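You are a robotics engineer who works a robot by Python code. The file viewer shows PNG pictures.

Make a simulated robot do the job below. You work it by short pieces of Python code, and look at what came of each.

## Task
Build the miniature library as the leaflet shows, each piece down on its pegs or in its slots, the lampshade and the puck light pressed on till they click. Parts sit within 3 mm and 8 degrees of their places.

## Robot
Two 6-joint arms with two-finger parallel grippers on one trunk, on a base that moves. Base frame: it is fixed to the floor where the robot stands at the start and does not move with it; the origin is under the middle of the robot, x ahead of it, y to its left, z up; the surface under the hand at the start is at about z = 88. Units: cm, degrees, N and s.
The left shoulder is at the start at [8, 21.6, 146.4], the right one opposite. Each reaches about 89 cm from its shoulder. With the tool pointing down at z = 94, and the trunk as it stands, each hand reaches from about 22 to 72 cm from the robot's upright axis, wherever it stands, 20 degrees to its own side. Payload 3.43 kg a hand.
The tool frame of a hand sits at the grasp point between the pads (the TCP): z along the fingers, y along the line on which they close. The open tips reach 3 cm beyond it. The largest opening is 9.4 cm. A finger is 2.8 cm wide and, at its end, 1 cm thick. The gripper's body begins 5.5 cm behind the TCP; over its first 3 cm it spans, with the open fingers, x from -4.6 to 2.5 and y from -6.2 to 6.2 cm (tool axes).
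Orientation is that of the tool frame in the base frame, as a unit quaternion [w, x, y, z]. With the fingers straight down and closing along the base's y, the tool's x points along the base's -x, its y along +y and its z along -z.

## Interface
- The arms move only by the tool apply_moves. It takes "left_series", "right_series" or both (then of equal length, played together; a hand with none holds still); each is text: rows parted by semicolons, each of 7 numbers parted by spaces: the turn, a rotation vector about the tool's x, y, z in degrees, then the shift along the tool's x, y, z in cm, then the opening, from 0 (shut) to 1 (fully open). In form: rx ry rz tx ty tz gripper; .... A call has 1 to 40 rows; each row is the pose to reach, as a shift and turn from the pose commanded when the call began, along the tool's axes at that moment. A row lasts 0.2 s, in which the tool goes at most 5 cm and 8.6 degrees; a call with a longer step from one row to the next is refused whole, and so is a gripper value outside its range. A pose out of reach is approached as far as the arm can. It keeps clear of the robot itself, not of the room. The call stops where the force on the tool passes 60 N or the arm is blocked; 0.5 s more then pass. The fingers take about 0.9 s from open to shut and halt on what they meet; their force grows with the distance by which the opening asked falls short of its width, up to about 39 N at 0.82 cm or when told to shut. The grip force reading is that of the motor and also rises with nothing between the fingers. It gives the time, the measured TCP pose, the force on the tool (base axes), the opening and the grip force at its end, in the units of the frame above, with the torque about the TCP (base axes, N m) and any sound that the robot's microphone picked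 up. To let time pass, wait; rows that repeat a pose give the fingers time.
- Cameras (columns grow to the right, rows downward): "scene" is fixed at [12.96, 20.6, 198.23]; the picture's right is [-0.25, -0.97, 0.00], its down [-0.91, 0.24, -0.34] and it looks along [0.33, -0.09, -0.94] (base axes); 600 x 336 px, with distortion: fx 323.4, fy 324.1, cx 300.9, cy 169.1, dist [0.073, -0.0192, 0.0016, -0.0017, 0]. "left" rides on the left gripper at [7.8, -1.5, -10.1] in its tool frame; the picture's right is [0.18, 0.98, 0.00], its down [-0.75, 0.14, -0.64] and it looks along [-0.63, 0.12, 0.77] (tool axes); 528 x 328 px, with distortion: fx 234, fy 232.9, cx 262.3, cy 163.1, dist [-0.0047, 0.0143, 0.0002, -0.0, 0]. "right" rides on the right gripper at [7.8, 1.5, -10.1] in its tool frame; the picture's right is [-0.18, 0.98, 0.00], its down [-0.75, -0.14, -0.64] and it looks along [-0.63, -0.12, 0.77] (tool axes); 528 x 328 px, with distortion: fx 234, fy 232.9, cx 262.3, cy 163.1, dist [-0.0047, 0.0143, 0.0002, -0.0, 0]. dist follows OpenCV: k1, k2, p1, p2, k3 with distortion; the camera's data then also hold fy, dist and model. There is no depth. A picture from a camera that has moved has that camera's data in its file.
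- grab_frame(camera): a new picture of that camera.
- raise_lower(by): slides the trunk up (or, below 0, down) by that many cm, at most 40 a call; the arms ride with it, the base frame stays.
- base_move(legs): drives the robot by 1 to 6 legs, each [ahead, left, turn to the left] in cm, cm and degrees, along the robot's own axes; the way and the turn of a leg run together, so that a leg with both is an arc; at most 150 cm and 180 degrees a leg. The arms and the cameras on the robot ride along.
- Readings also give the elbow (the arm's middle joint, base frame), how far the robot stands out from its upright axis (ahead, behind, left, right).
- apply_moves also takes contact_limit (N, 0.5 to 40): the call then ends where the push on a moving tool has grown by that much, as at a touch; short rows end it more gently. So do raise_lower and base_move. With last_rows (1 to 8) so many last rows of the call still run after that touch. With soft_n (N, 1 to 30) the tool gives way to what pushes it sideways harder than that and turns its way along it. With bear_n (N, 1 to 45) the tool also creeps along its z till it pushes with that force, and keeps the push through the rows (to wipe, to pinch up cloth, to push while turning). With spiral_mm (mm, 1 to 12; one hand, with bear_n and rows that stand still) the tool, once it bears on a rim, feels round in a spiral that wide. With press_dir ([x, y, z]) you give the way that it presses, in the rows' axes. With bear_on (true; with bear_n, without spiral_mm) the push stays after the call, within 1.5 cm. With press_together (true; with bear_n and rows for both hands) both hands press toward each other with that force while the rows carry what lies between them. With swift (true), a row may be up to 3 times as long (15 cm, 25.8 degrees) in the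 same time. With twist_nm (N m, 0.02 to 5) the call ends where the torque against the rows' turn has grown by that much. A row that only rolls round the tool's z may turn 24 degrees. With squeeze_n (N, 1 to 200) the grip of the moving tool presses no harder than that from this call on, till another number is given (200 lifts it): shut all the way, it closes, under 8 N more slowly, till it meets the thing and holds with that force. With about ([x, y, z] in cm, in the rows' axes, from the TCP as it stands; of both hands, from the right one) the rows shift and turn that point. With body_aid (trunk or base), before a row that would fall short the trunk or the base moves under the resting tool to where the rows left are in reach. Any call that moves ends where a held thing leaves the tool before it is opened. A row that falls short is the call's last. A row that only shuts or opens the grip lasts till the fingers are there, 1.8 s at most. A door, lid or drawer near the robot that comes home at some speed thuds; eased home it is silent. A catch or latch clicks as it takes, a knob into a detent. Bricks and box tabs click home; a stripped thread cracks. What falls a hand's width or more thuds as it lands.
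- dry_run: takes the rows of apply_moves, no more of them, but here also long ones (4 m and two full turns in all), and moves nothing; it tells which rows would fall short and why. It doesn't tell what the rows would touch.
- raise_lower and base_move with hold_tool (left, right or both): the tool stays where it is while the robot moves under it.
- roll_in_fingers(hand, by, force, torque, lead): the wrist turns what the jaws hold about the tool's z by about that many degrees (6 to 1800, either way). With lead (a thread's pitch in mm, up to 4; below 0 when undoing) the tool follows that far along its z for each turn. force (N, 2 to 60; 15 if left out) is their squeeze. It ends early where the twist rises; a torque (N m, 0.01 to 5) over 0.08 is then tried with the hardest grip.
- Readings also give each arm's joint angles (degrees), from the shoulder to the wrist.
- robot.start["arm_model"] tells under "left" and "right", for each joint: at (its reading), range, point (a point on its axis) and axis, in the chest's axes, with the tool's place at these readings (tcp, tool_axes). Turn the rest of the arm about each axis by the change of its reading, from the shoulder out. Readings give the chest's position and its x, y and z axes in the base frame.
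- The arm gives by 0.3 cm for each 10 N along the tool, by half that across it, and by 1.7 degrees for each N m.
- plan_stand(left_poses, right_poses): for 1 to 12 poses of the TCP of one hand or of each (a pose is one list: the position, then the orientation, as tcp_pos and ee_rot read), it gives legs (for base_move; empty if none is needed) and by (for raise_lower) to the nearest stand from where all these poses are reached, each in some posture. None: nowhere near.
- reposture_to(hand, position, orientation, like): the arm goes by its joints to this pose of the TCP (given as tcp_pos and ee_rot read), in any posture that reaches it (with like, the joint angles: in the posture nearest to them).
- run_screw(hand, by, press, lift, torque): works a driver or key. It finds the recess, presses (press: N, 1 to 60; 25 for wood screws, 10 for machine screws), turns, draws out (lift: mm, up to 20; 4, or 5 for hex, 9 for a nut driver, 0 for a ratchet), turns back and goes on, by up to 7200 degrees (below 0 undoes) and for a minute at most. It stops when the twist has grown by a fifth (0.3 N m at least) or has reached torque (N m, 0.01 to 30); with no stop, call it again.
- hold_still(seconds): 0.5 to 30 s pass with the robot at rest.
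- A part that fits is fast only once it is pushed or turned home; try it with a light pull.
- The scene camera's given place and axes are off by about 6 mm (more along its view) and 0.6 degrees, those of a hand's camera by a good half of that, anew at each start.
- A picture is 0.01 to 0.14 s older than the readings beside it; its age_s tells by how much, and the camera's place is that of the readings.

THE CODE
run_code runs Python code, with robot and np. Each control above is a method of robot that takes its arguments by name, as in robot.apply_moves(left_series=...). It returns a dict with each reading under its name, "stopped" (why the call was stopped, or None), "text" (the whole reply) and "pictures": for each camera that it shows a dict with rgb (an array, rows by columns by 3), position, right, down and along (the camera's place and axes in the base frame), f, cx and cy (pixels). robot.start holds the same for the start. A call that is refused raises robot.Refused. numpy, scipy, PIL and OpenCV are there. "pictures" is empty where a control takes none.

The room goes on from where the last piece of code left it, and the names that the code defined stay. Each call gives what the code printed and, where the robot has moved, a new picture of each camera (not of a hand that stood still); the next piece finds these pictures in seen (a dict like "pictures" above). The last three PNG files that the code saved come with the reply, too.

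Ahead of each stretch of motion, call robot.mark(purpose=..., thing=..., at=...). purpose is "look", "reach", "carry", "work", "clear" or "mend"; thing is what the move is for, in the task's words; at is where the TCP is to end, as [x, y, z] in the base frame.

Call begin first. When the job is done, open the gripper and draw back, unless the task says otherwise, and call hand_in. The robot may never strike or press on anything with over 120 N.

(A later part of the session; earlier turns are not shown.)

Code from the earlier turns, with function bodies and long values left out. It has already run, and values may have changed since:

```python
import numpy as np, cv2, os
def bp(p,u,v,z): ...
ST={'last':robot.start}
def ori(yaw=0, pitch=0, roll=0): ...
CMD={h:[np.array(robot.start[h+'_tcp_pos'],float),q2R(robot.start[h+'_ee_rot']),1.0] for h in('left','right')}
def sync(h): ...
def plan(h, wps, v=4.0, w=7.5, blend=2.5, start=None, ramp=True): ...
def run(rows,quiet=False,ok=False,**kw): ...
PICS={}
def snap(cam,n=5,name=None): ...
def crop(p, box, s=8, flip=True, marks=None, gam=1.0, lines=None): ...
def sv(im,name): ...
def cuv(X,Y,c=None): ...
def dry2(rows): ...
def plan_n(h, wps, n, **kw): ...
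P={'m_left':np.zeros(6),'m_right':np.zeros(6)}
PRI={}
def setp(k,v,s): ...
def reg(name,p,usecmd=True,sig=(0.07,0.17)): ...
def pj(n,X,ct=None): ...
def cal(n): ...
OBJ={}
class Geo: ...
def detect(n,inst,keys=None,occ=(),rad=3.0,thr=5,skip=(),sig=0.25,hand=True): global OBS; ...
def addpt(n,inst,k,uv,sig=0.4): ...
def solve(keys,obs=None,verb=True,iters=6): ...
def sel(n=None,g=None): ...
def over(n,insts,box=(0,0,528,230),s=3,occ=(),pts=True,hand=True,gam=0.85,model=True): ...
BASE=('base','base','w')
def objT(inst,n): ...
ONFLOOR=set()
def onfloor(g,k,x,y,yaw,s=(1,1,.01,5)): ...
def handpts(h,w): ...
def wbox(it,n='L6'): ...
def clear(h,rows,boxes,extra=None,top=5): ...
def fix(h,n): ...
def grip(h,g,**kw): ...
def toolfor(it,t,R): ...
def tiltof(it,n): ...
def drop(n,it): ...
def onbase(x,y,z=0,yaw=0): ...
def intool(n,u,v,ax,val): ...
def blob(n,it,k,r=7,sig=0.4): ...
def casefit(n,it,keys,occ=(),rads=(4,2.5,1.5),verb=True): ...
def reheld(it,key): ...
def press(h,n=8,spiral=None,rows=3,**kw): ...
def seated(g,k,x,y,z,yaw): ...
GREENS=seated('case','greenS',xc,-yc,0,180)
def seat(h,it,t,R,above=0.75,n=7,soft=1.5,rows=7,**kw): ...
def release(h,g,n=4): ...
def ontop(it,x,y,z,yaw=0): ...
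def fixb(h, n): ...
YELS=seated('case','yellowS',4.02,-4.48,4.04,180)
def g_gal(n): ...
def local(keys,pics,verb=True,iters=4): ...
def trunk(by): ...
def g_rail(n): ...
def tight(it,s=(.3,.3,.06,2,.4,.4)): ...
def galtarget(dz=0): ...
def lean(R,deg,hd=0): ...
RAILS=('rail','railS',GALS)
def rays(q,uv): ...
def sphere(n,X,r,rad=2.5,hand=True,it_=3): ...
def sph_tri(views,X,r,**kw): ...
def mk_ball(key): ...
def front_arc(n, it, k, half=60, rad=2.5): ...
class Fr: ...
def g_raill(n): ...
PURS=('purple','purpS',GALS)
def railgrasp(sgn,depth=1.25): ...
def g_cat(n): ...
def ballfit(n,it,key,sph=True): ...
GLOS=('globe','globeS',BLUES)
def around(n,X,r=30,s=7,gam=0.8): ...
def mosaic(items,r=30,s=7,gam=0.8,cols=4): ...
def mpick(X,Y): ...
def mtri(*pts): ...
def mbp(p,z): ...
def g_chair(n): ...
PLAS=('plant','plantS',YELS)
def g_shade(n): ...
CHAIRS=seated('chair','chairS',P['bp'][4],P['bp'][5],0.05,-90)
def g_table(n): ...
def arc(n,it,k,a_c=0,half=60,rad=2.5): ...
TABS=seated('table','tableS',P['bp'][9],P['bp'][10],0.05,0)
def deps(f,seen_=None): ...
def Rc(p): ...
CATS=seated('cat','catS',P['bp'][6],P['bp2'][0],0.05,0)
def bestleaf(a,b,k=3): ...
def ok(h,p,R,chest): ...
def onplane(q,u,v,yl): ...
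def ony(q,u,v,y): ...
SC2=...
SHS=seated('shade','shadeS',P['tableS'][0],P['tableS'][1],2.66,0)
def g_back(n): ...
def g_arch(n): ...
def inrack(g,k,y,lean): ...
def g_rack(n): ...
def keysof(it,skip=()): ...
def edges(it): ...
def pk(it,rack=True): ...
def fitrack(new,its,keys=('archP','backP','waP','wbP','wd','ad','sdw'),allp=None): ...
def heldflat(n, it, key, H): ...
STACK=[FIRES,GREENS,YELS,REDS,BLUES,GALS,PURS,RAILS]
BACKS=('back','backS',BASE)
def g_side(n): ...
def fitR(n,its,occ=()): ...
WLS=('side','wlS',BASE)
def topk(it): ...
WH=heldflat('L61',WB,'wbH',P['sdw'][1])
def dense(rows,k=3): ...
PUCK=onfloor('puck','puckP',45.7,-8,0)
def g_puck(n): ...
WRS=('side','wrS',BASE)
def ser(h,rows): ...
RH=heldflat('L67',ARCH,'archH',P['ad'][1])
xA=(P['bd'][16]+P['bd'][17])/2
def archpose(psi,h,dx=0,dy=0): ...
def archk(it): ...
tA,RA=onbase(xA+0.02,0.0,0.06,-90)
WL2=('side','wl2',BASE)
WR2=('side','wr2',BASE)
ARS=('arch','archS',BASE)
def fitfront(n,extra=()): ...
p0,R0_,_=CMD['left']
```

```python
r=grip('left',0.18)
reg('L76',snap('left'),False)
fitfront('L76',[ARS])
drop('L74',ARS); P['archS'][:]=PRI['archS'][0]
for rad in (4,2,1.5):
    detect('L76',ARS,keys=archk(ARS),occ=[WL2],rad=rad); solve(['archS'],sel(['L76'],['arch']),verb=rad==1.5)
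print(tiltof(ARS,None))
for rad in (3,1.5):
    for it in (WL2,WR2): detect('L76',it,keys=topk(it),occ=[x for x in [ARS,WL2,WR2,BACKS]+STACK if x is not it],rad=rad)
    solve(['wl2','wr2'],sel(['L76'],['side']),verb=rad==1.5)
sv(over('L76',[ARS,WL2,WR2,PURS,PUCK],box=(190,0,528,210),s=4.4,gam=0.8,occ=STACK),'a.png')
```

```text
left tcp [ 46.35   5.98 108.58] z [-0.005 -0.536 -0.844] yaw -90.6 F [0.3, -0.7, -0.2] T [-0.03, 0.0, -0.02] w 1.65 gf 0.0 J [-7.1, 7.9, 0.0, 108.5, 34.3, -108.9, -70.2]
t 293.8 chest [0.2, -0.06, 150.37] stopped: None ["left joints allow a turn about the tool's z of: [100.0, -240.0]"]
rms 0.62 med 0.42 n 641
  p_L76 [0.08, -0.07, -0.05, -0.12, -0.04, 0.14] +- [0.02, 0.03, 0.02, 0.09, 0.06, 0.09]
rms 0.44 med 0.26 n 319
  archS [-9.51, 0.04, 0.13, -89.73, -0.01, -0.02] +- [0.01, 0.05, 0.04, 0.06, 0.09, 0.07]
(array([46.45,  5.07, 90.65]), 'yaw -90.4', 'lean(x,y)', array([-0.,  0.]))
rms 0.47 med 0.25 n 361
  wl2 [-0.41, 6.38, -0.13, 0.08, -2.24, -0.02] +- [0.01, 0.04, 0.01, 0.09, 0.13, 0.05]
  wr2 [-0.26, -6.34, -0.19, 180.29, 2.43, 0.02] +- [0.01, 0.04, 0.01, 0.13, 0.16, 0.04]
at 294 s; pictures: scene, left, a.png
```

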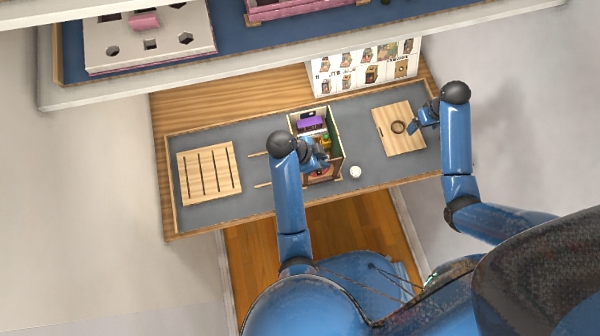

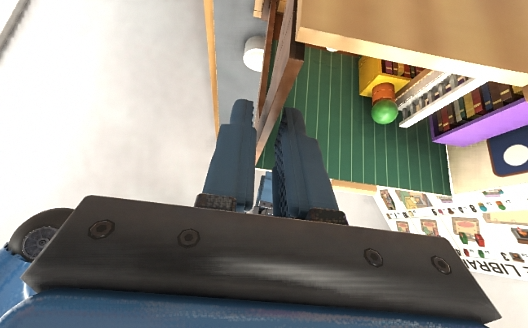

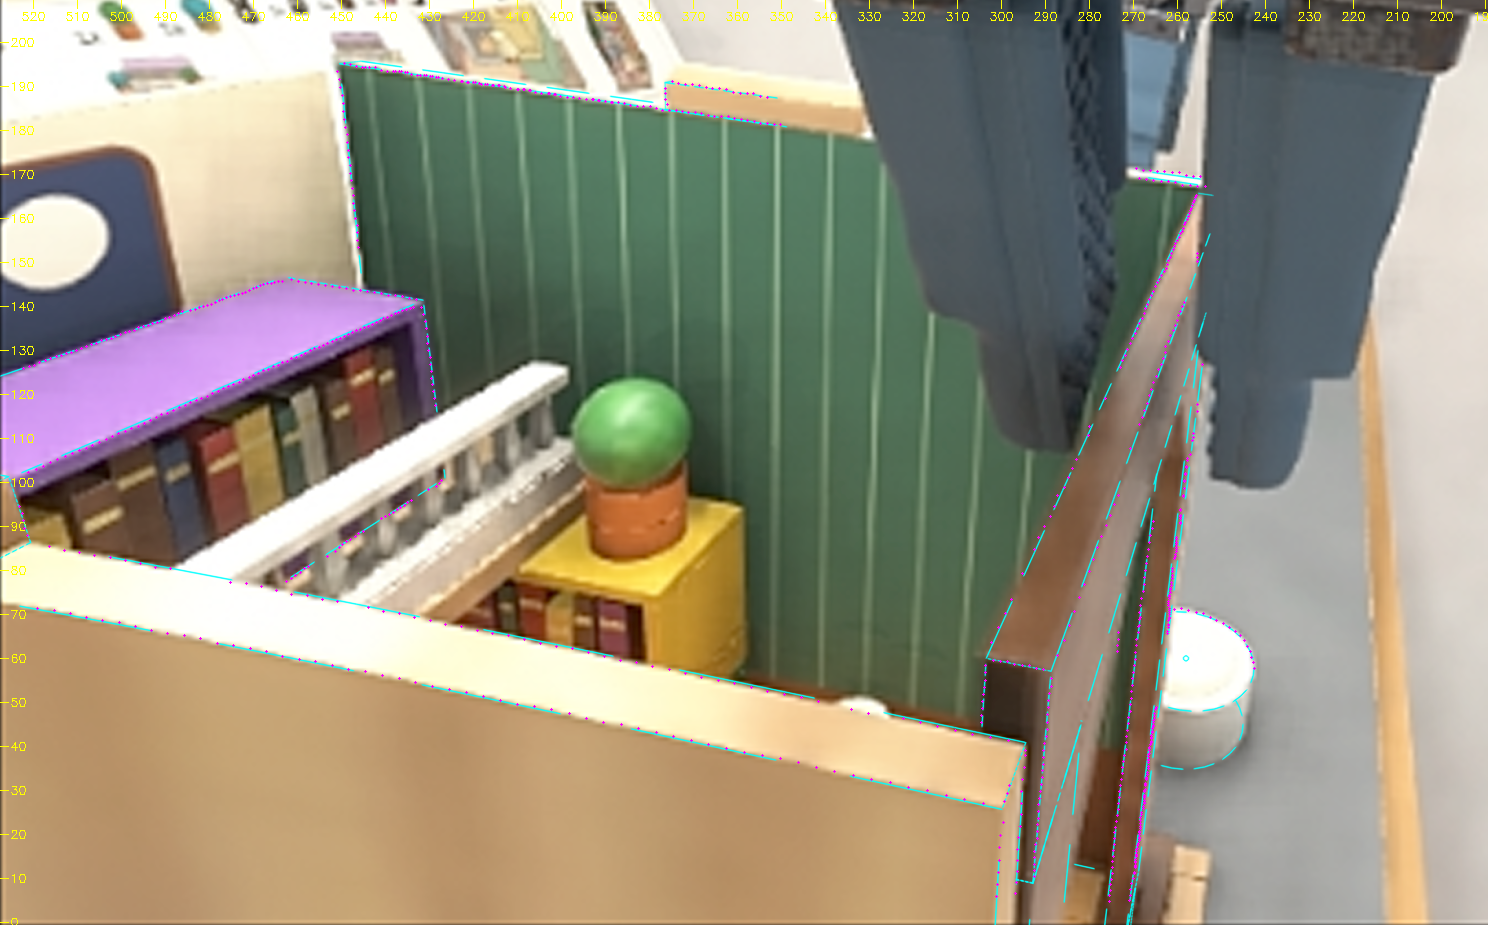

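```python
fix('left','L76'); sync('right'); CMD['right'][2]=0.8
p0,R0_,_=CMD['left']
Rl_=ori(-90.7,33)
yl=onbase(-3.6,6.37+0.25,0)[0]; pl=np.array([yl[0],yl[1]+0.12+2.81,108.05])
lift=[(p0+[0,0,z],R0_,0.18) for z in (0.6,1.5,2.4)]
rl=lift+plan('left',[(p0+[0.2,0.8,2.9],R0_,0.18),(pl+[-0.5,0.8,3.4],Rl_,0.1),(pl+[0,1.6,1.6],Rl_,0.05),(pl+[0,1.3,0],Rl_,0.05)],v=2.6,blend=1.2,start=lift[-1])
yr=onbase(3.6,-6.35-0.25,0)[0]; Rr_=ori(-0.7,8); pr=np.array([yr[0]-0.3,yr[1]-0.15-1.15-3.78,108.6])
rr=plan_n('right',[(np.array([58,-18,107.6]),Rr_,0.8),(pr+[0,-1.6,0],Rr_,0.8)],len(rl)); rr=rr[:]; n=max(len(rl),len(rr)); rl+=[rl[-1]]*(n-len(rl)); rr+=[rr[-1]]*(n-len(rr))
print(n,pl,pr,dry2({'left':rl,'right':rr}))
OB=SC2+sum([wbox(x) for x in (BACKS,WL2,WR2,ARS)],[])
clear('left',dense(rl,2),OB,top=6); clear('right',rr,OB,top=4)
clear('left',[(pl,Rl_,0.05)],sum([wbox(x) for x in (WLS,)],[]),top=3); clear('right',[(pr,Rr_,0.8)],wbox(WRS),top=3)
```

```text
fix [ 0.01 -0.02  0.14] [-0.04  0.04  0.05]
left hand would fall short: row 7, 8 (row 7: joint 5 at its end (1 is at the shoulder); short by 1.3 cm and 0.0 degrees; another posture of the arm reaches the last pose; with body_aid the robot looks for a place from which the rows are in reach)
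11 [ 52.43601192  14.50733734 108.05      ] [ 59.18378213  -6.80444205 108.6       ] False
[('tip+', 'archS', 0.59), ('tip-', 'archS', 0.63), ('fing+', 'archS', 0.64), ('fing-', 'archS', 0.67), ('tip+', 'wl2', 0.79), ('tip-', 'wl2', 0.79)]
[('fing+', 'wr2', 0.69), ('tip+', 'wr2', 1.25), ('fing+', 'backS', 4.09), ('tip+', 'backS', 4.18)]
[('tip-', 'wlS', 0.13), ('tip+', 'wlS', 0.14), ('fing+', 'wlS', 1.1)]
[('fing+', 'wrS', 0.21), ('tip+', 'wrS', 0.29), ('plate', 'wrS', 5.75)]
at 294 s; pictures: scene
```

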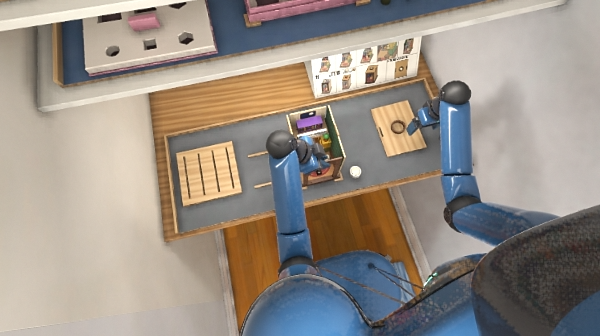

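```python
Rl_=ori(-70,33)
X=np.vstack([Rl_.apply(v) for k,v in handpts('left',0.47).items() if k.startswith('tip')]); X=X[X[:,2]<-1.1]; c_=X[X[:,1].argmin()]; print(c_)
yl=onbase(-3.8,6.37+0.25,0)[0]; pl=np.array([yl[0]-c_[0],yl[1]+0.1-c_[1],108.05])
rl=lift+plan('left',[(p0+[0.2,0.8,2.9],ori(-88,33),0.18),(pl+[-0.3,0.8,3.4],Rl_,0.1),(pl+[0,1.6,1.6],Rl_,0.05),(pl+[0,1.3,0],Rl_,0.05)],v=2.6,blend=1.2,start=lift[-1])
pr[1]+=0.05
rr=plan_n('right',[(np.array([58,-18,107.6]),Rr_,0.8),(pr+[0,-1.6,0],Rr_,0.8)],len(rl)); n=max(len(rl),len(rr)); rl+=[rl[-1]]*(n-len(rl)); rr+=[rr[-1]]*(n-len(rr))
print(n,pl,pr,dry2({'left':rl,'right':rr}))
clear('left',dense(rl,2),OB,top=6); clear('left',[(pl,Rl_,0.05)],sum([wbox(x) for x in (WLS,)],[]),top=3)
```

```text
[-0.20010871 -3.06110429 -1.75351705]
11 [ 52.43613381  14.74073747 108.05      ] [ 59.18378213  -6.75444205 108.6       ] True
[('tip+', 'archS', 0.59), ('tip-', 'archS', 0.63), ('fing+', 'archS', 0.64), ('fing-', 'archS', 0.67), ('tip-', 'wl2', 0.77), ('tip+', 'wl2', 1.12)]
[('tip-', 'wlS', 0.11), ('tip+', 'wlS', 0.64), ('fing-', 'wlS', 1.07)]
at 294 s; pictures: scene
```

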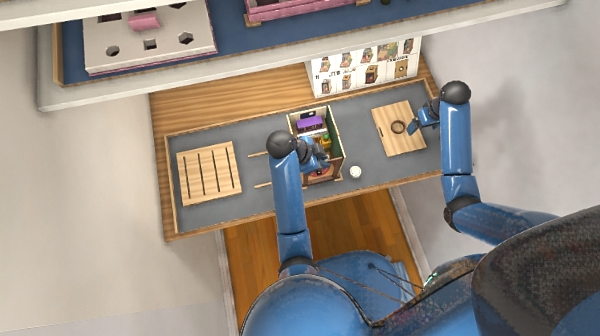

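```python
robot.mark(purpose='mend',thing='side walls',at=[float(x) for x in pl])
r=run({'left':rl,'right':rr})
reg('L77',snap('left'),False); reg('R38',snap('right'),False)
sv(over('L77',[ARS,WL2,WR2,BACKS,PURS],box=(100,0,528,230),s=3.4,gam=0.8,occ=STACK),'a.png')
sv(over('R38',[ARS,WL2,WR2,BACKS,PURS,BASE],box=(200,0,528,230),s=4,gam=0.8,occ=STACK),'b.png')
```

```text
left tcp [ 52.43  16.03 108.13] z [ 0.183 -0.506 -0.843] yaw -70.1 F [0.0, 0.2, 0.4] T [0.02, -0.03, -0.01] w 0.37 gf 0.1 J [6.7, 10.7, 0.0, 103.9, 32.7, -103.8, -65.9]
right tcp [ 59.11  -8.15 108.5 ] z [ 0.138 -0.003 -0.99 ] yaw -0.6 F [0.8, 0.2, 0.6] T [0.01, 0.03, -0.03] w 7.6 gf 0.1 J [-15.4, 26.0, 0.0, 87.7, -2.4, -106.0, 15.3]
t 297.0 chest [0.22, -0.05, 150.37] stopped: None ["left joints allow a turn about the tool's z of: [100.0, -230.0]", "right joints allow a turn about the tool's z of: [150.0, -180.0]"]
at 297 s; pictures: scene, right, left, a.png, b.png
```

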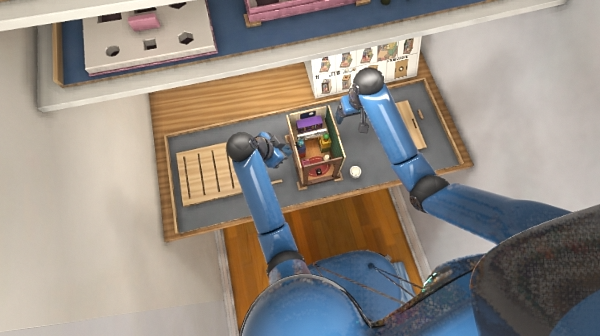

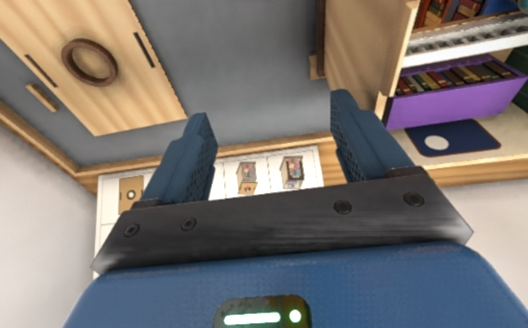

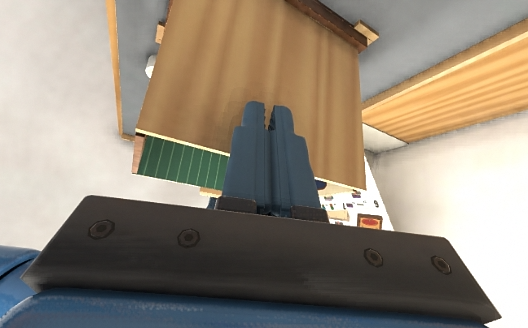

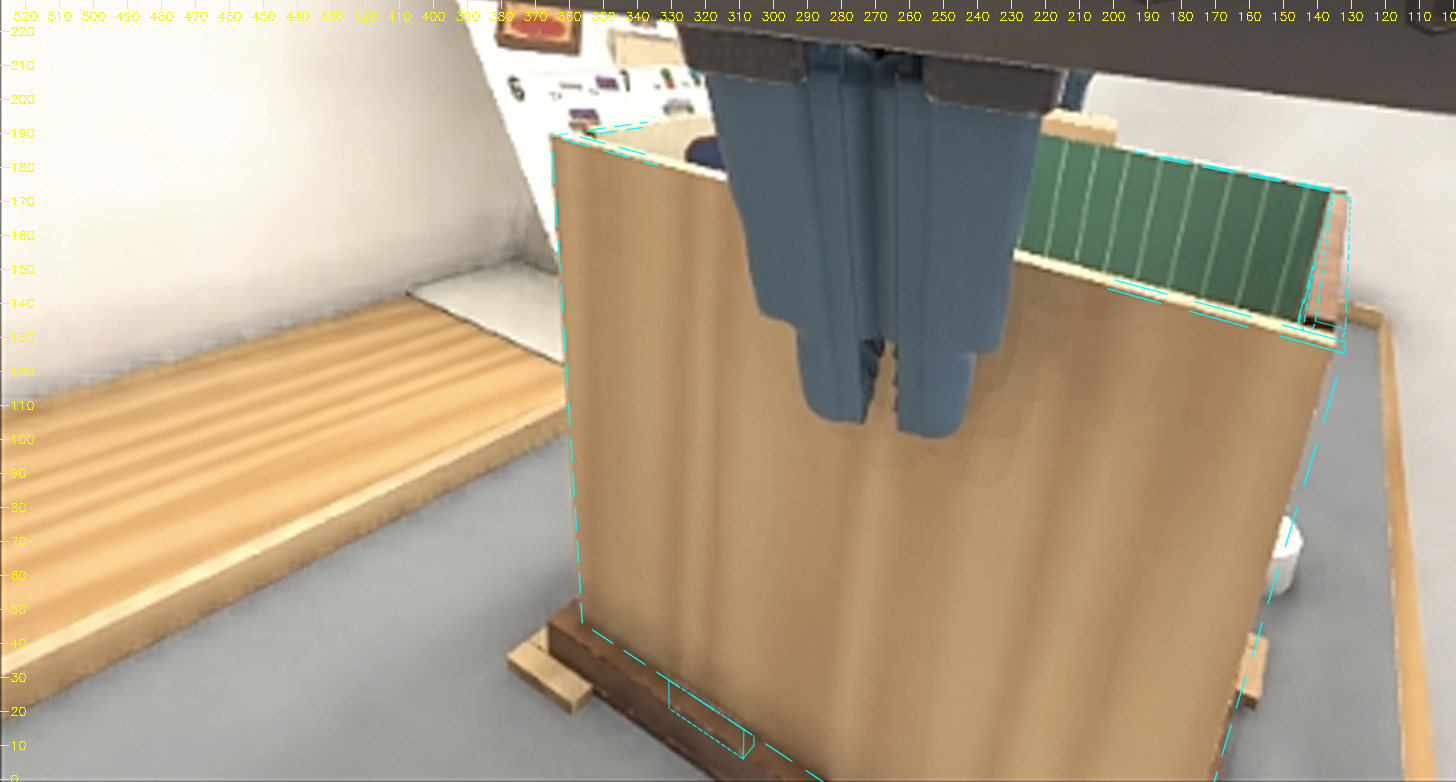

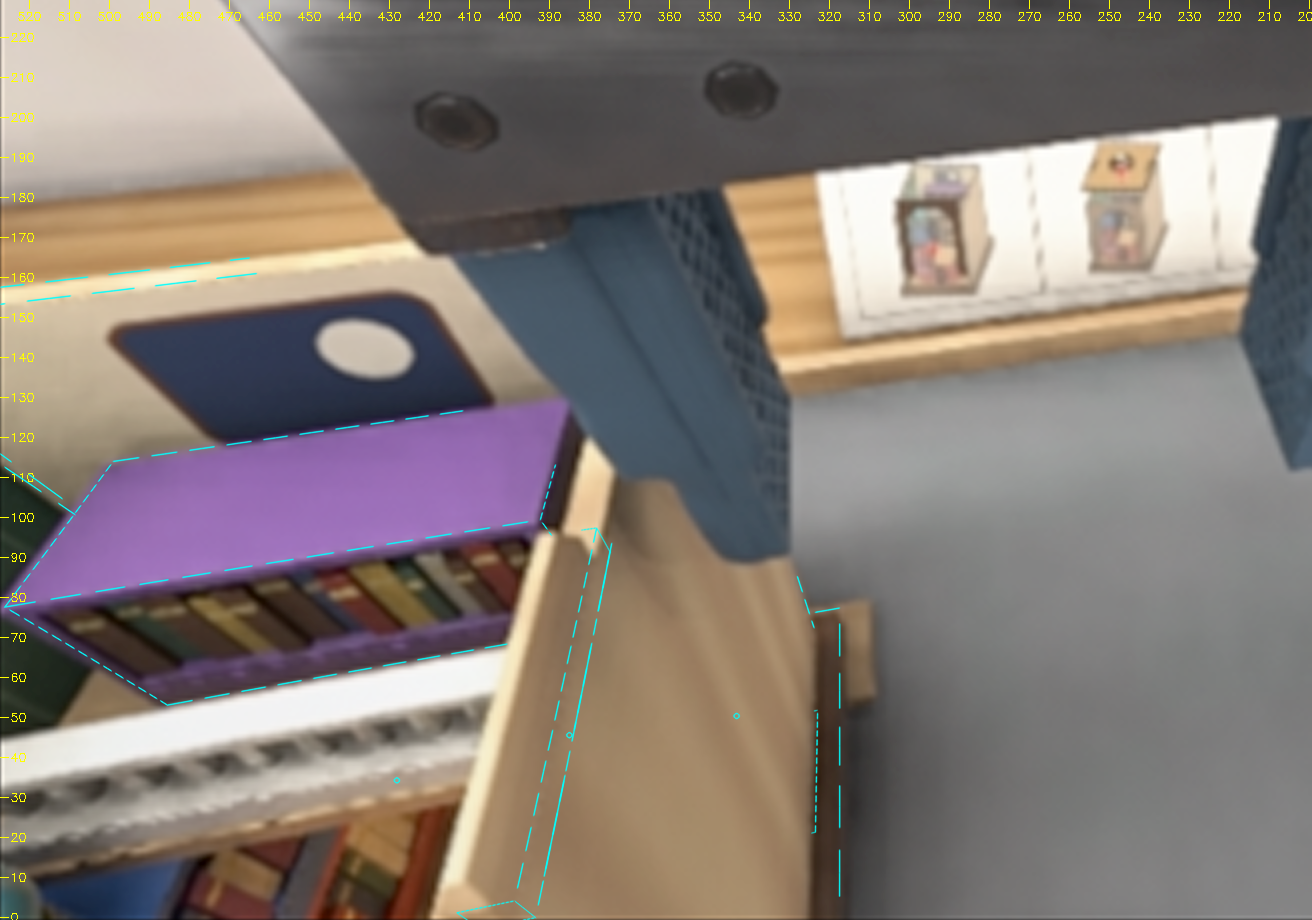

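```python
pl0,_,gl=CMD['left']; pr0,_,gr=CMD['right']
ss=[0.3,0.5,0.65,0.8,0.92,1,1]
rl=[(pl0+[0,-1.38*s,0],Rl_,gl) for s in ss]; rr=[(pr0+[0,1.38*s,0],Rr_,gr) for s in ss]
r=run({'left':rl,'right':rr},contact_limit=3,ok=True)
reg('L78',snap('left'),False); reg('R39',snap('right'),False)
sv(over('L78',[ARS,WLS,WRS,BACKS,PURS],box=(100,0,400,230),s=4.5,gam=0.8,occ=STACK),'a.png')
sv(over('R39',[ARS,WLS,WRS,BACKS,PURS,BASE],box=(260,0,528,230),s=4.5,gam=0.8,occ=STACK),'b.png')
sv(crop(snap('scene'),(270,95,370,200),10,False),'c.png')
```

```text
left tcp [ 52.49  14.7  107.87] z [ 0.183 -0.506 -0.843] yaw -70.1 F [0.0, -0.5, 0.3] T [0.01, -0.01, -0.02] w 0.37 gf 0.1 J [4.7, 10.6, 0.0, 103.9, 32.2, -102.8, -64.3]
right tcp [ 59.13  -6.95 108.43] z [ 0.138 -0.003 -0.99 ] yaw -0.6 F [-0.1, -0.5, -0.3] T [0.01, 0.0, 0.01] w 7.6 gf 0.1 J [-16.9, 26.7, 0.0, 86.5, -2.6, -105.6, 16.7]
t 298.9 chest [0.2, -0.06, 150.37] stopped: None ["left joints allow a turn about the tool's z of: [100.0, -230.0]", "right joints allow a turn about the tool's z of: [150.0, -190.0]"]
at 299 s; pictures: scene, right, left, a.png, b.png, c.png
```

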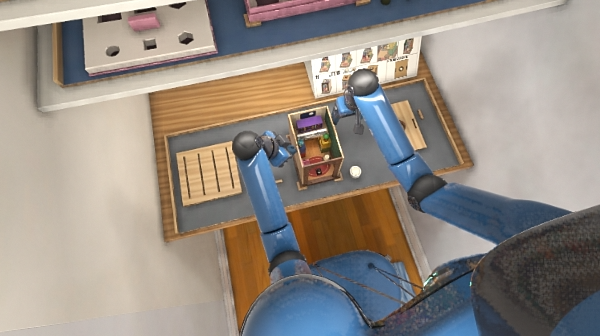

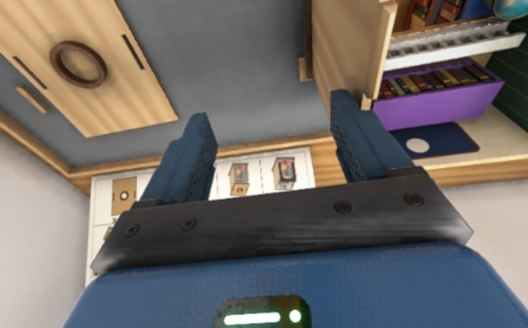

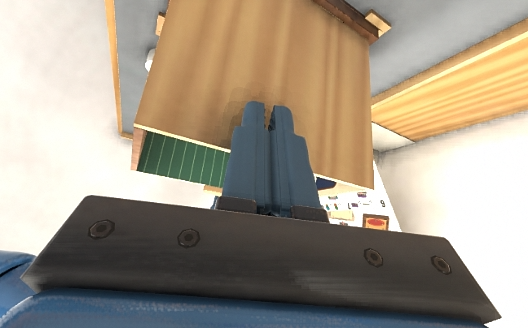

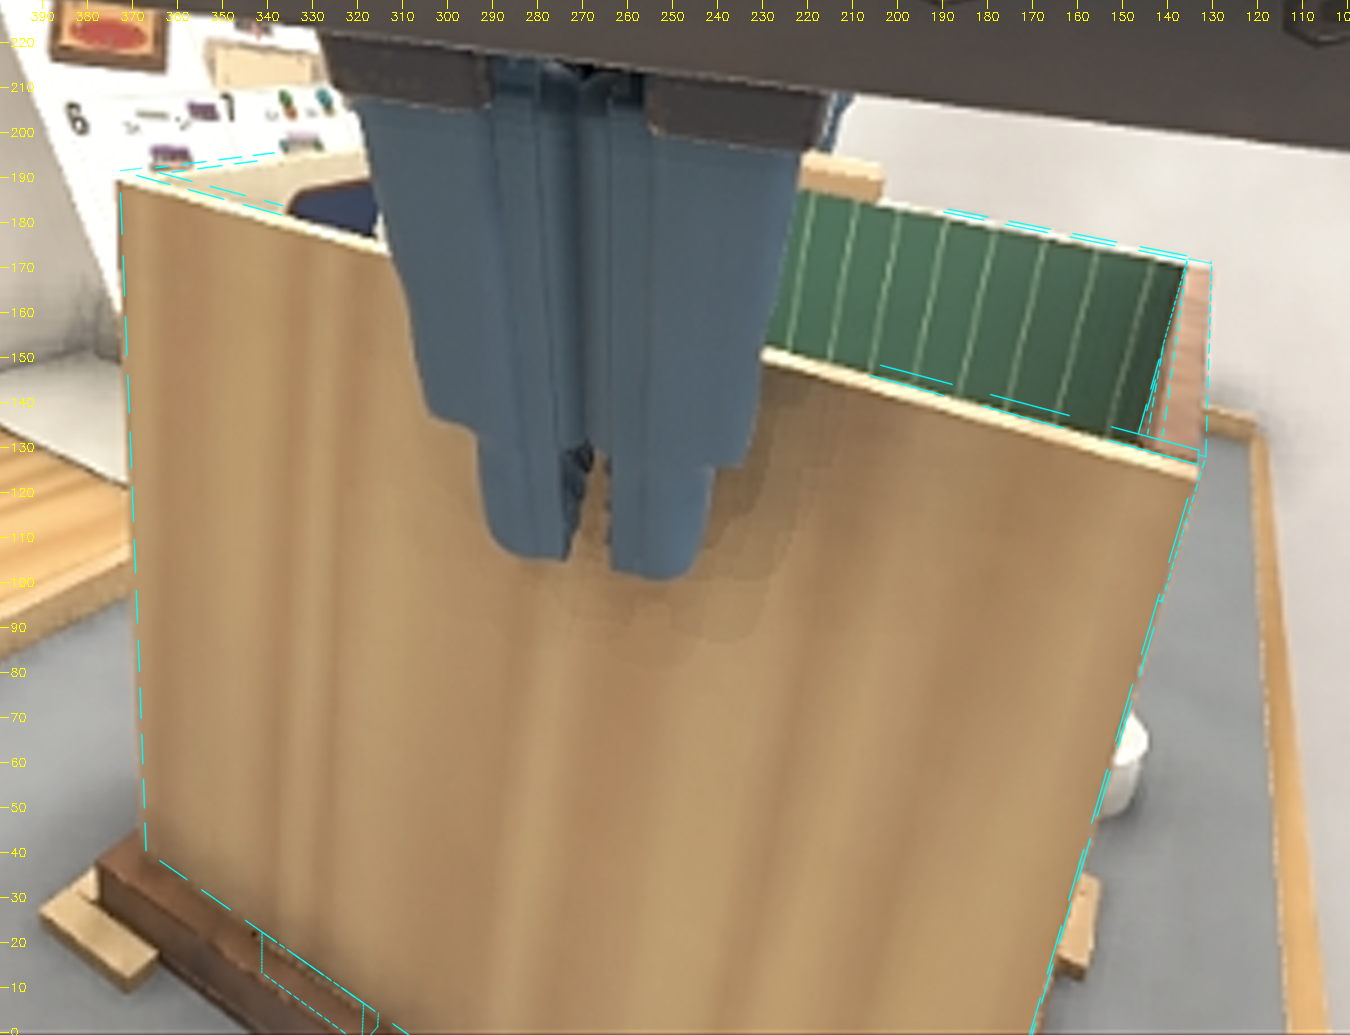

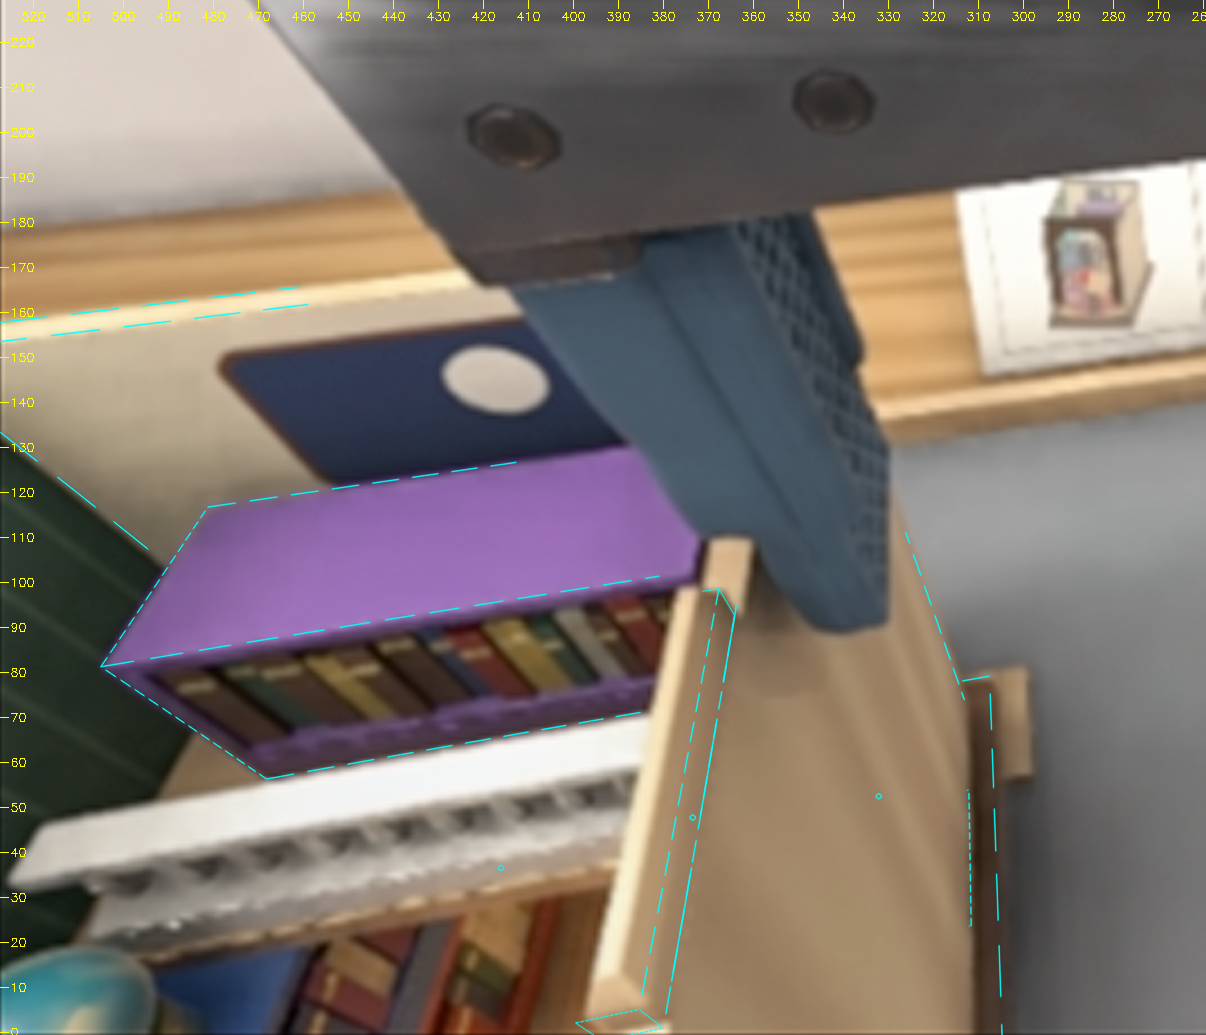

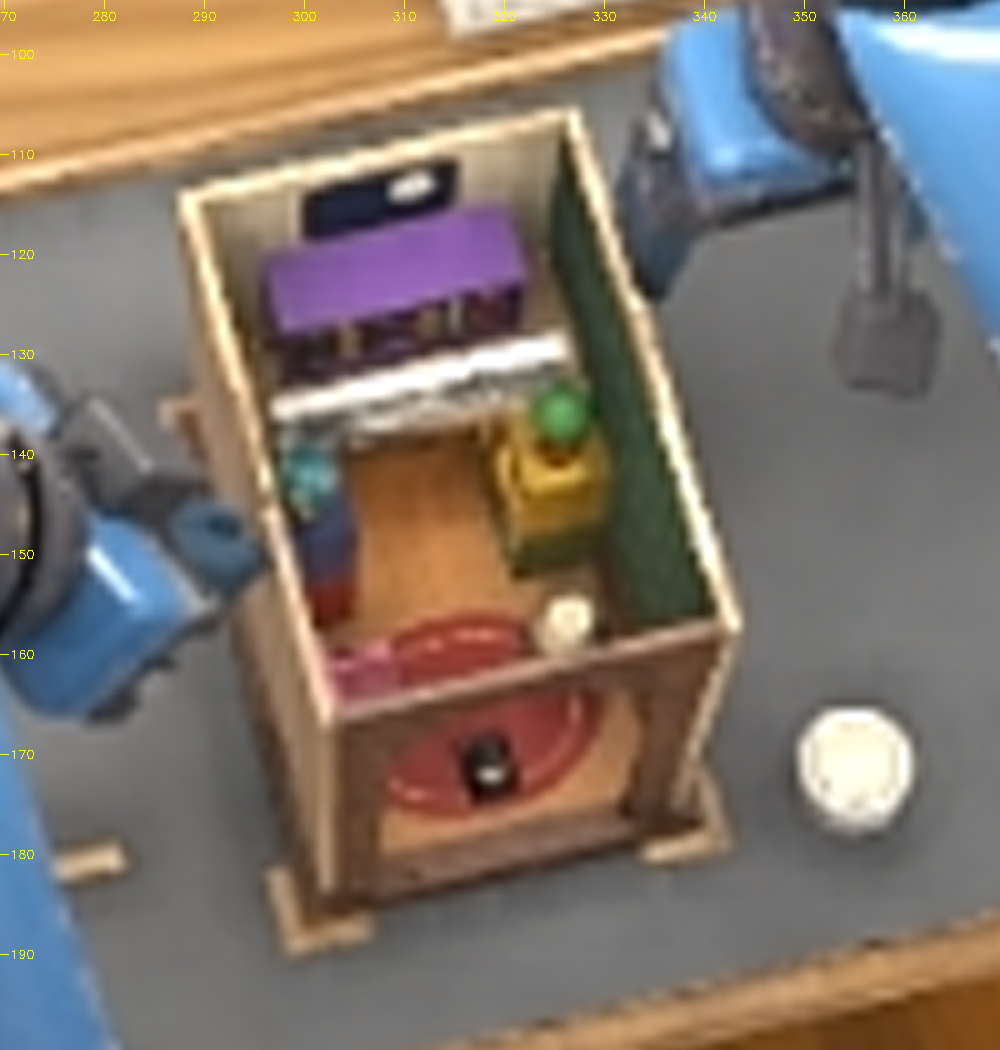

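```python
print([k for k in P if len(k)<=4 and not k.startswith('p_')])
def g_roof(n):
    g=Geo();a,b,T,sl,sy,sw,ro,ri,rh,sx,cx=P['roofd']; g.box('b',-a,a,-b,b,0,T)
    g.rect('sl',sx-sl,sx+sl,sy-sw,sy+sw,T); g.rect('sr',sx-sl,sx+sl,-sy-sw,-sy+sw,T)
    g.ell('ro',(cx,0,T+rh),ro); g.ell('ri',(cx,0,T+rh),ri); g.ell('rb',(cx,0,T),ro); g.ell('rib',(cx,0,T),ri); g.Pt['c']=(cx,0,T)
    return g
OBJ['roof']=g_roof
setp('roofd',[10.2,7.5,0.5,2.1,6.36,.31,2.7,2.1,1.2,0,0],[.4,.4,.15,.2,.1,.05,.3,.2,.4,.3,.3])
zf=P['zf'][0]
for n,pts in [('R37',[(214,27),(256,185)]),('R36',[(238,129),(372,104)]),('R39',[(85,137),(178,120)]),('L63',[(369,128)])]:
    print(n,[bp(cal(n),u,v,zf+0.5).round(2) for u,v in pts])
ROOF=onfloor('roof','roofP',58.6,-28.7,-1.0)
sv(np.vstack([np.hstack([over('R37',[ROOF],box=(190,0,410,200),s=3.4,gam=1),over('R36',[ROOF],box=(190,0,410,200),s=3.4,gam=1)]),np.hstack([over('R39',[ROOF],box=(0,0,220,200),s=3.4,gam=1),over('L63',[ROOF],box=(308,0,528,200),s=3.4,gam=1)])]),'a.png')
```

```text
['fg', 'scr', 'zf', 'base', 'bd', 'bp', 'cd', 'pd', 'fd', 'fire', 'rack', 'rd', 'blue', 'red', 'bp2', 'redH', 'redS', 'gd', 'gal', 'ld', 'rail', 'galH', 'galS', 'gld', 'pld', 'kd', 'cat', 'hd', 'sd', 'td', 'catH', 'catS', 'wd', 'ad', 'sdw', 'waP', 'wbP', 'waH', 'wlS', 'wbH', 'pkd', 'wrS', 'wl2', 'wr2']
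R37 [array([ 48.57, -35.78,  89.24]), array([ 69.75, -36.23,  89.24])]
R36 [array([ 69.34, -36.26,  89.24]), array([ 68.73, -21.27,  89.24])]
R39 [array([ 69.22, -37.3 ,  89.24]), array([ 69.07, -21.66,  89.24])]
L63 [array([ 48.77, -21.2 ,  89.24])]
at 299 s; pictures: a.png
```

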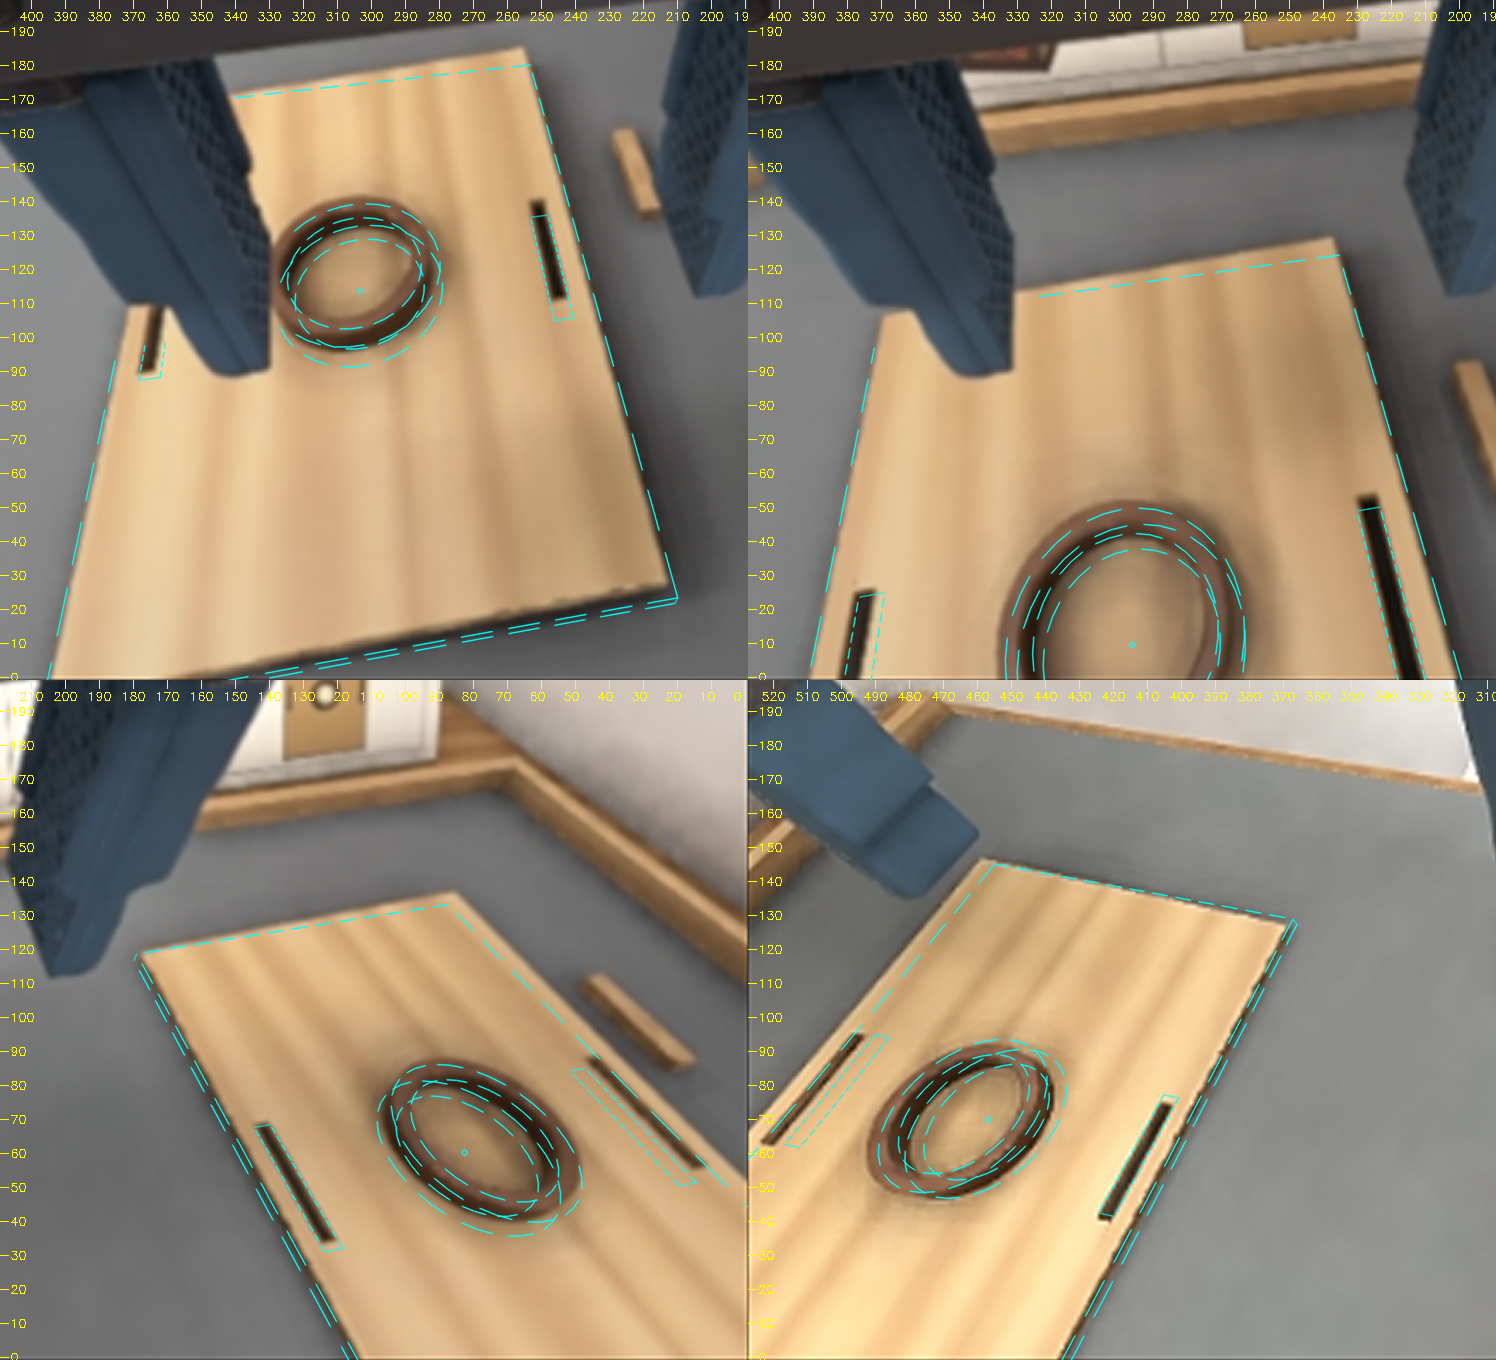

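```python
ONFLOOR.discard('roofP'); setp('roofP',[58.7,-28.7,89.2,-1,0,0],[1,1,1,3,3,3]); ROOF=('roof','roofP','w')
for n,k,uv in [('R37','b001',(213,27.5)),('R37','b101',(255,185.3)),('R36','b101',(237.5,129.3)),('R39','b101',(85.5,137.3)),('R39','b111',(178.5,119.5)),('L63','b011',(369.5,127.8)),('L63','b001',(459.5,147)),('L50','b011',(151,134.3)),('L50','b001',(161.7,179))]: addpt(n,ROOF,k,uv,0.6)
PRI['roofd'][1][2]=0.01
solve(['roofP','roofd'],sel(None,['roof']))
rn=['R36','R37','R38','R39','L63','L64','L65','L50']
topr=[k for k in edges(ROOF) if k in('bx01','bx11','by01','by11') or k[0]=='s']
print(edges(ROOF))
for rad in (3,2,1.5):
    for n in rn:
        detect(n,ROOF,keys=topr,rad=rad,occ=[WH] if n in('L63','L64') else []); arc(n,ROOF,'ro',180,90,rad); arc(n,ROOF,'rb',0,70,rad); arc(n,ROOF,'ri',0,70,rad)
    solve(['roofP','roofd']+['p_'+n for n in('R36','R37','R38','R39')],sel(rn,['roof']),verb=rad==1.5)
sv(np.vstack([np.hstack([over('R37',[ROOF],box=(190,0,410,200),s=3.4,gam=1),over('R36',[ROOF],box=(190,0,410,200),s=3.4,gam=1)]),np.hstack([over('R39',[ROOF],box=(0,0,220,200),s=3.4,gam=1),over('L63',[ROOF],box=(308,0,528,200),s=3.4,gam=1)])]),'a.png')
```

```text
rms 0.84 med 0.18 n 18
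  roofP [58.75, -28.65, 89.33, -1.21, -3.67, 0.38] +- [0.05, 0.06, 0.09, 0.22, 0.55, 0.47]
  roofd [10.04, 7.32, 0.5, 2.1, 6.36, 0.31, 2.7, 2.1, 1.2, 0.0, 0.0] +- [0.06, 0.05, 0.01, 0.2, 0.1, 0.05, 0.3, 0.2, 0.4, 0.3, 0.3]
['bx00', 'by00', 'bz00', 'bx01', 'by01', 'bz01', 'bx10', 'by10', 'bz10', 'bx11', 'by11', 'bz11', 'slx0', 'slx1', 'sly0', 'sly1', 'srx0', 'srx1', 'sry0', 'sry1']
rms 0.32 med 0.14 n 3642
  roofP [58.76, -28.53, 89.4, -1.29, -3.95, 0.05] +- [0.01, 0.02, 0.03, 0.08, 0.08, 0.1]
  roofd [10.07, 7.28, 0.5, 2.08, 6.34, 0.25, 2.57, 2.03, 1.18, -0.05, 0.03] +- [0.01, 0.01, 0.01, 0.17, 0.01, 0.0, 0.01, 0.01, 0.01, 0.17, 0.01]
  p_R36 [0.06, 0.06, -0.03, 0.05, -0.08, 0.1] +- [0.03, 0.04, 0.03, 0.12, 0.13, 0.1]
  p_R37 [0.14, 0.09, 0.07, 0.09, -0.0, -0.01] +- [0.03, 0.04, 0.03, 0.13, 0.11, 0.1]
  p_R38 [0.01, 0.0, 0.02, -0.14, -0.12, -0.03] +- [0.05, 0.03, 0.05, 0.09, 0.11, 0.1]
  p_R39 [0.03, 0.12, 0.02, -0.11, -0.12, 0.02] +- [0.05, 0.03, 0.06, 0.08, 0.11, 0.1]
at 299 s; pictures: a.png
```

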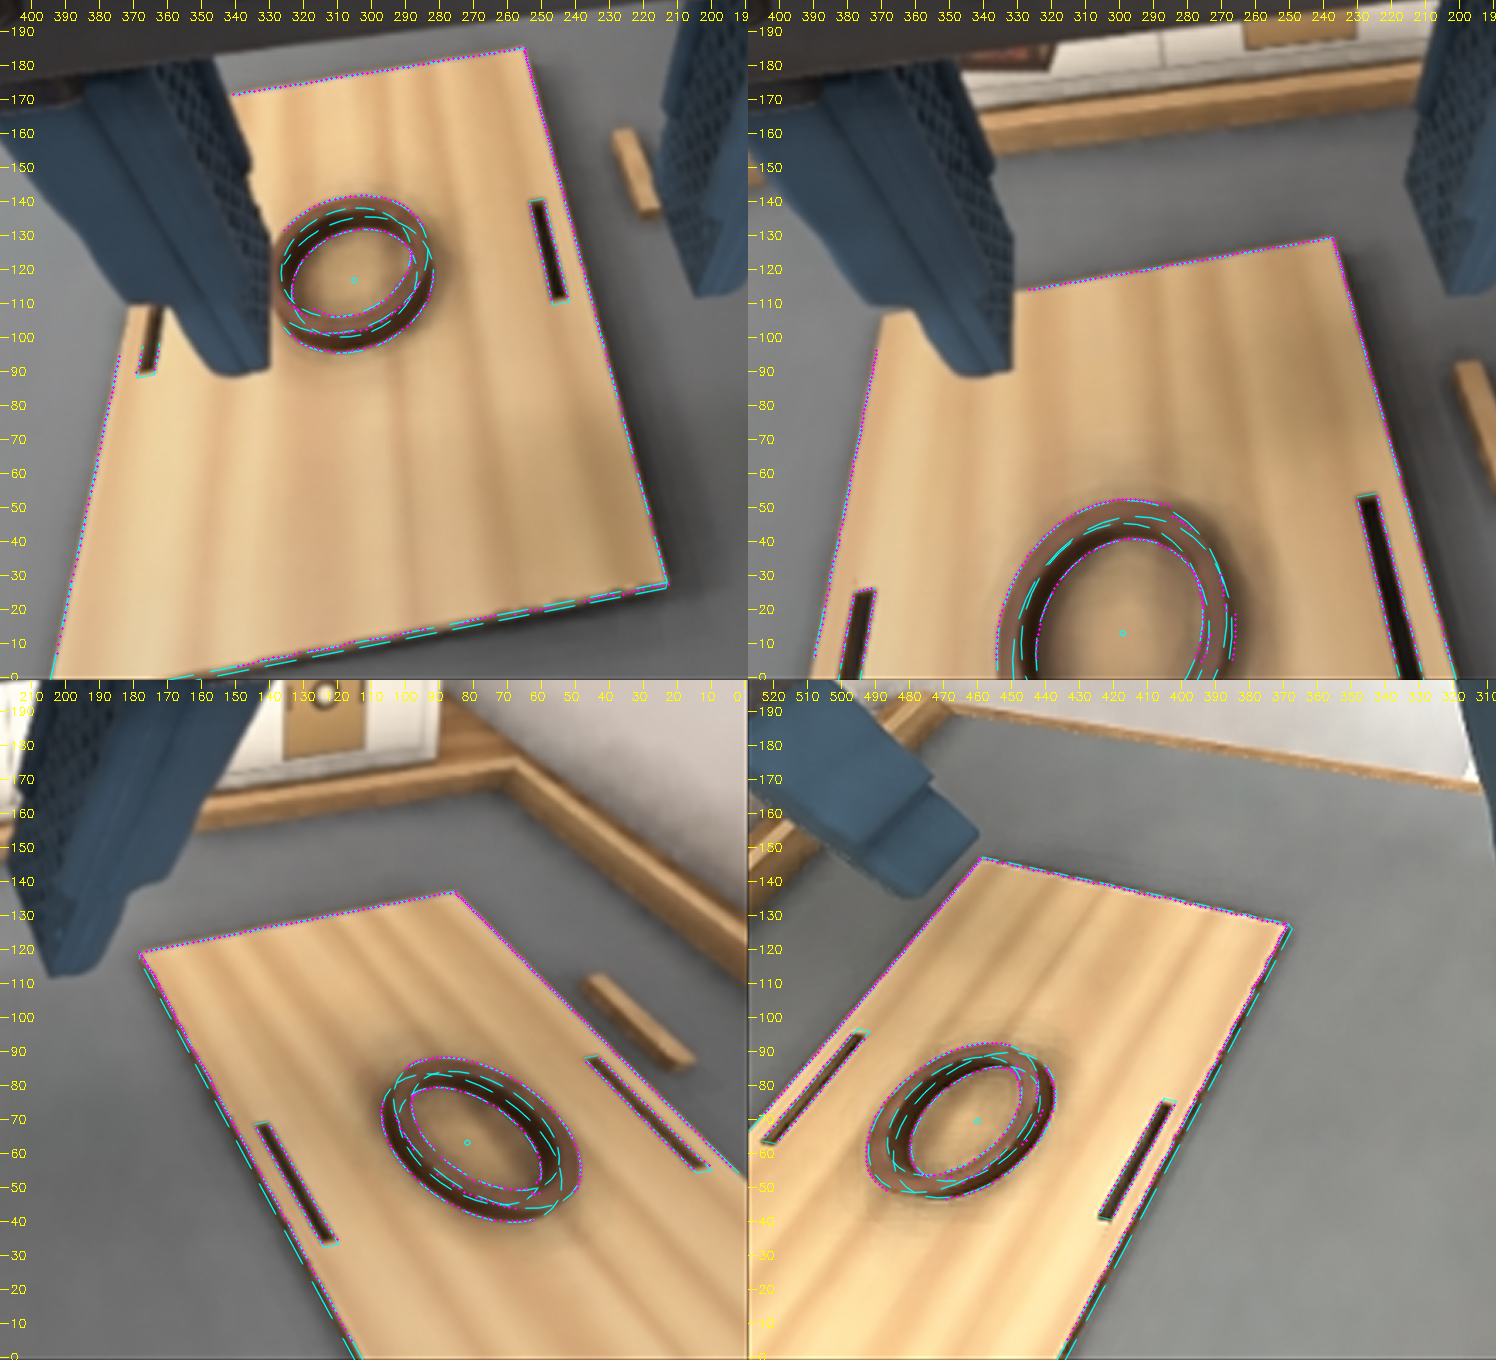

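```python
tR,RR=objT(ROOF,None); rd_=P['roofd']
its=[]
for n,sy,sx in [('R36',-1,1),('R36',1,1),('R37',-1,1),('R37',-1,-1),('R37',1,-1),('R39',1,1),('R39',1,-1),('R38',1,1),('R38',1,-1),('L63',1,1),('L63',1,-1),('L64',1,-1)]:
    its.append((n,tR+RR@[rd_[9]+sx*rd_[3],sy*rd_[4],rd_[2]],sy,sx))
m=mosaic([(n,X) for n,X,_,_ in its],r=10,s=18,cols=4,gam=0.9)
for i,(n,X,sy,sx) in enumerate(its):
    c0=ST['mos'][i][1]; a=np.array(cuv(0,0,c0)); b=np.array(cuv(100,100,c0))
    for dy in (-0.3,0.3):
        uv=np.ravel(pj(n,X+RR@[0,dy,0])); XY=(uv-a)/(b-a)*100; cv2.circle(m,(int(XY[0]+360*(i%4)),int(XY[1]+360*(i//4))),3,(0,255,255),-1)
sv(m,'a.png')
```

```text
at 299 s; pictures: a.png
```

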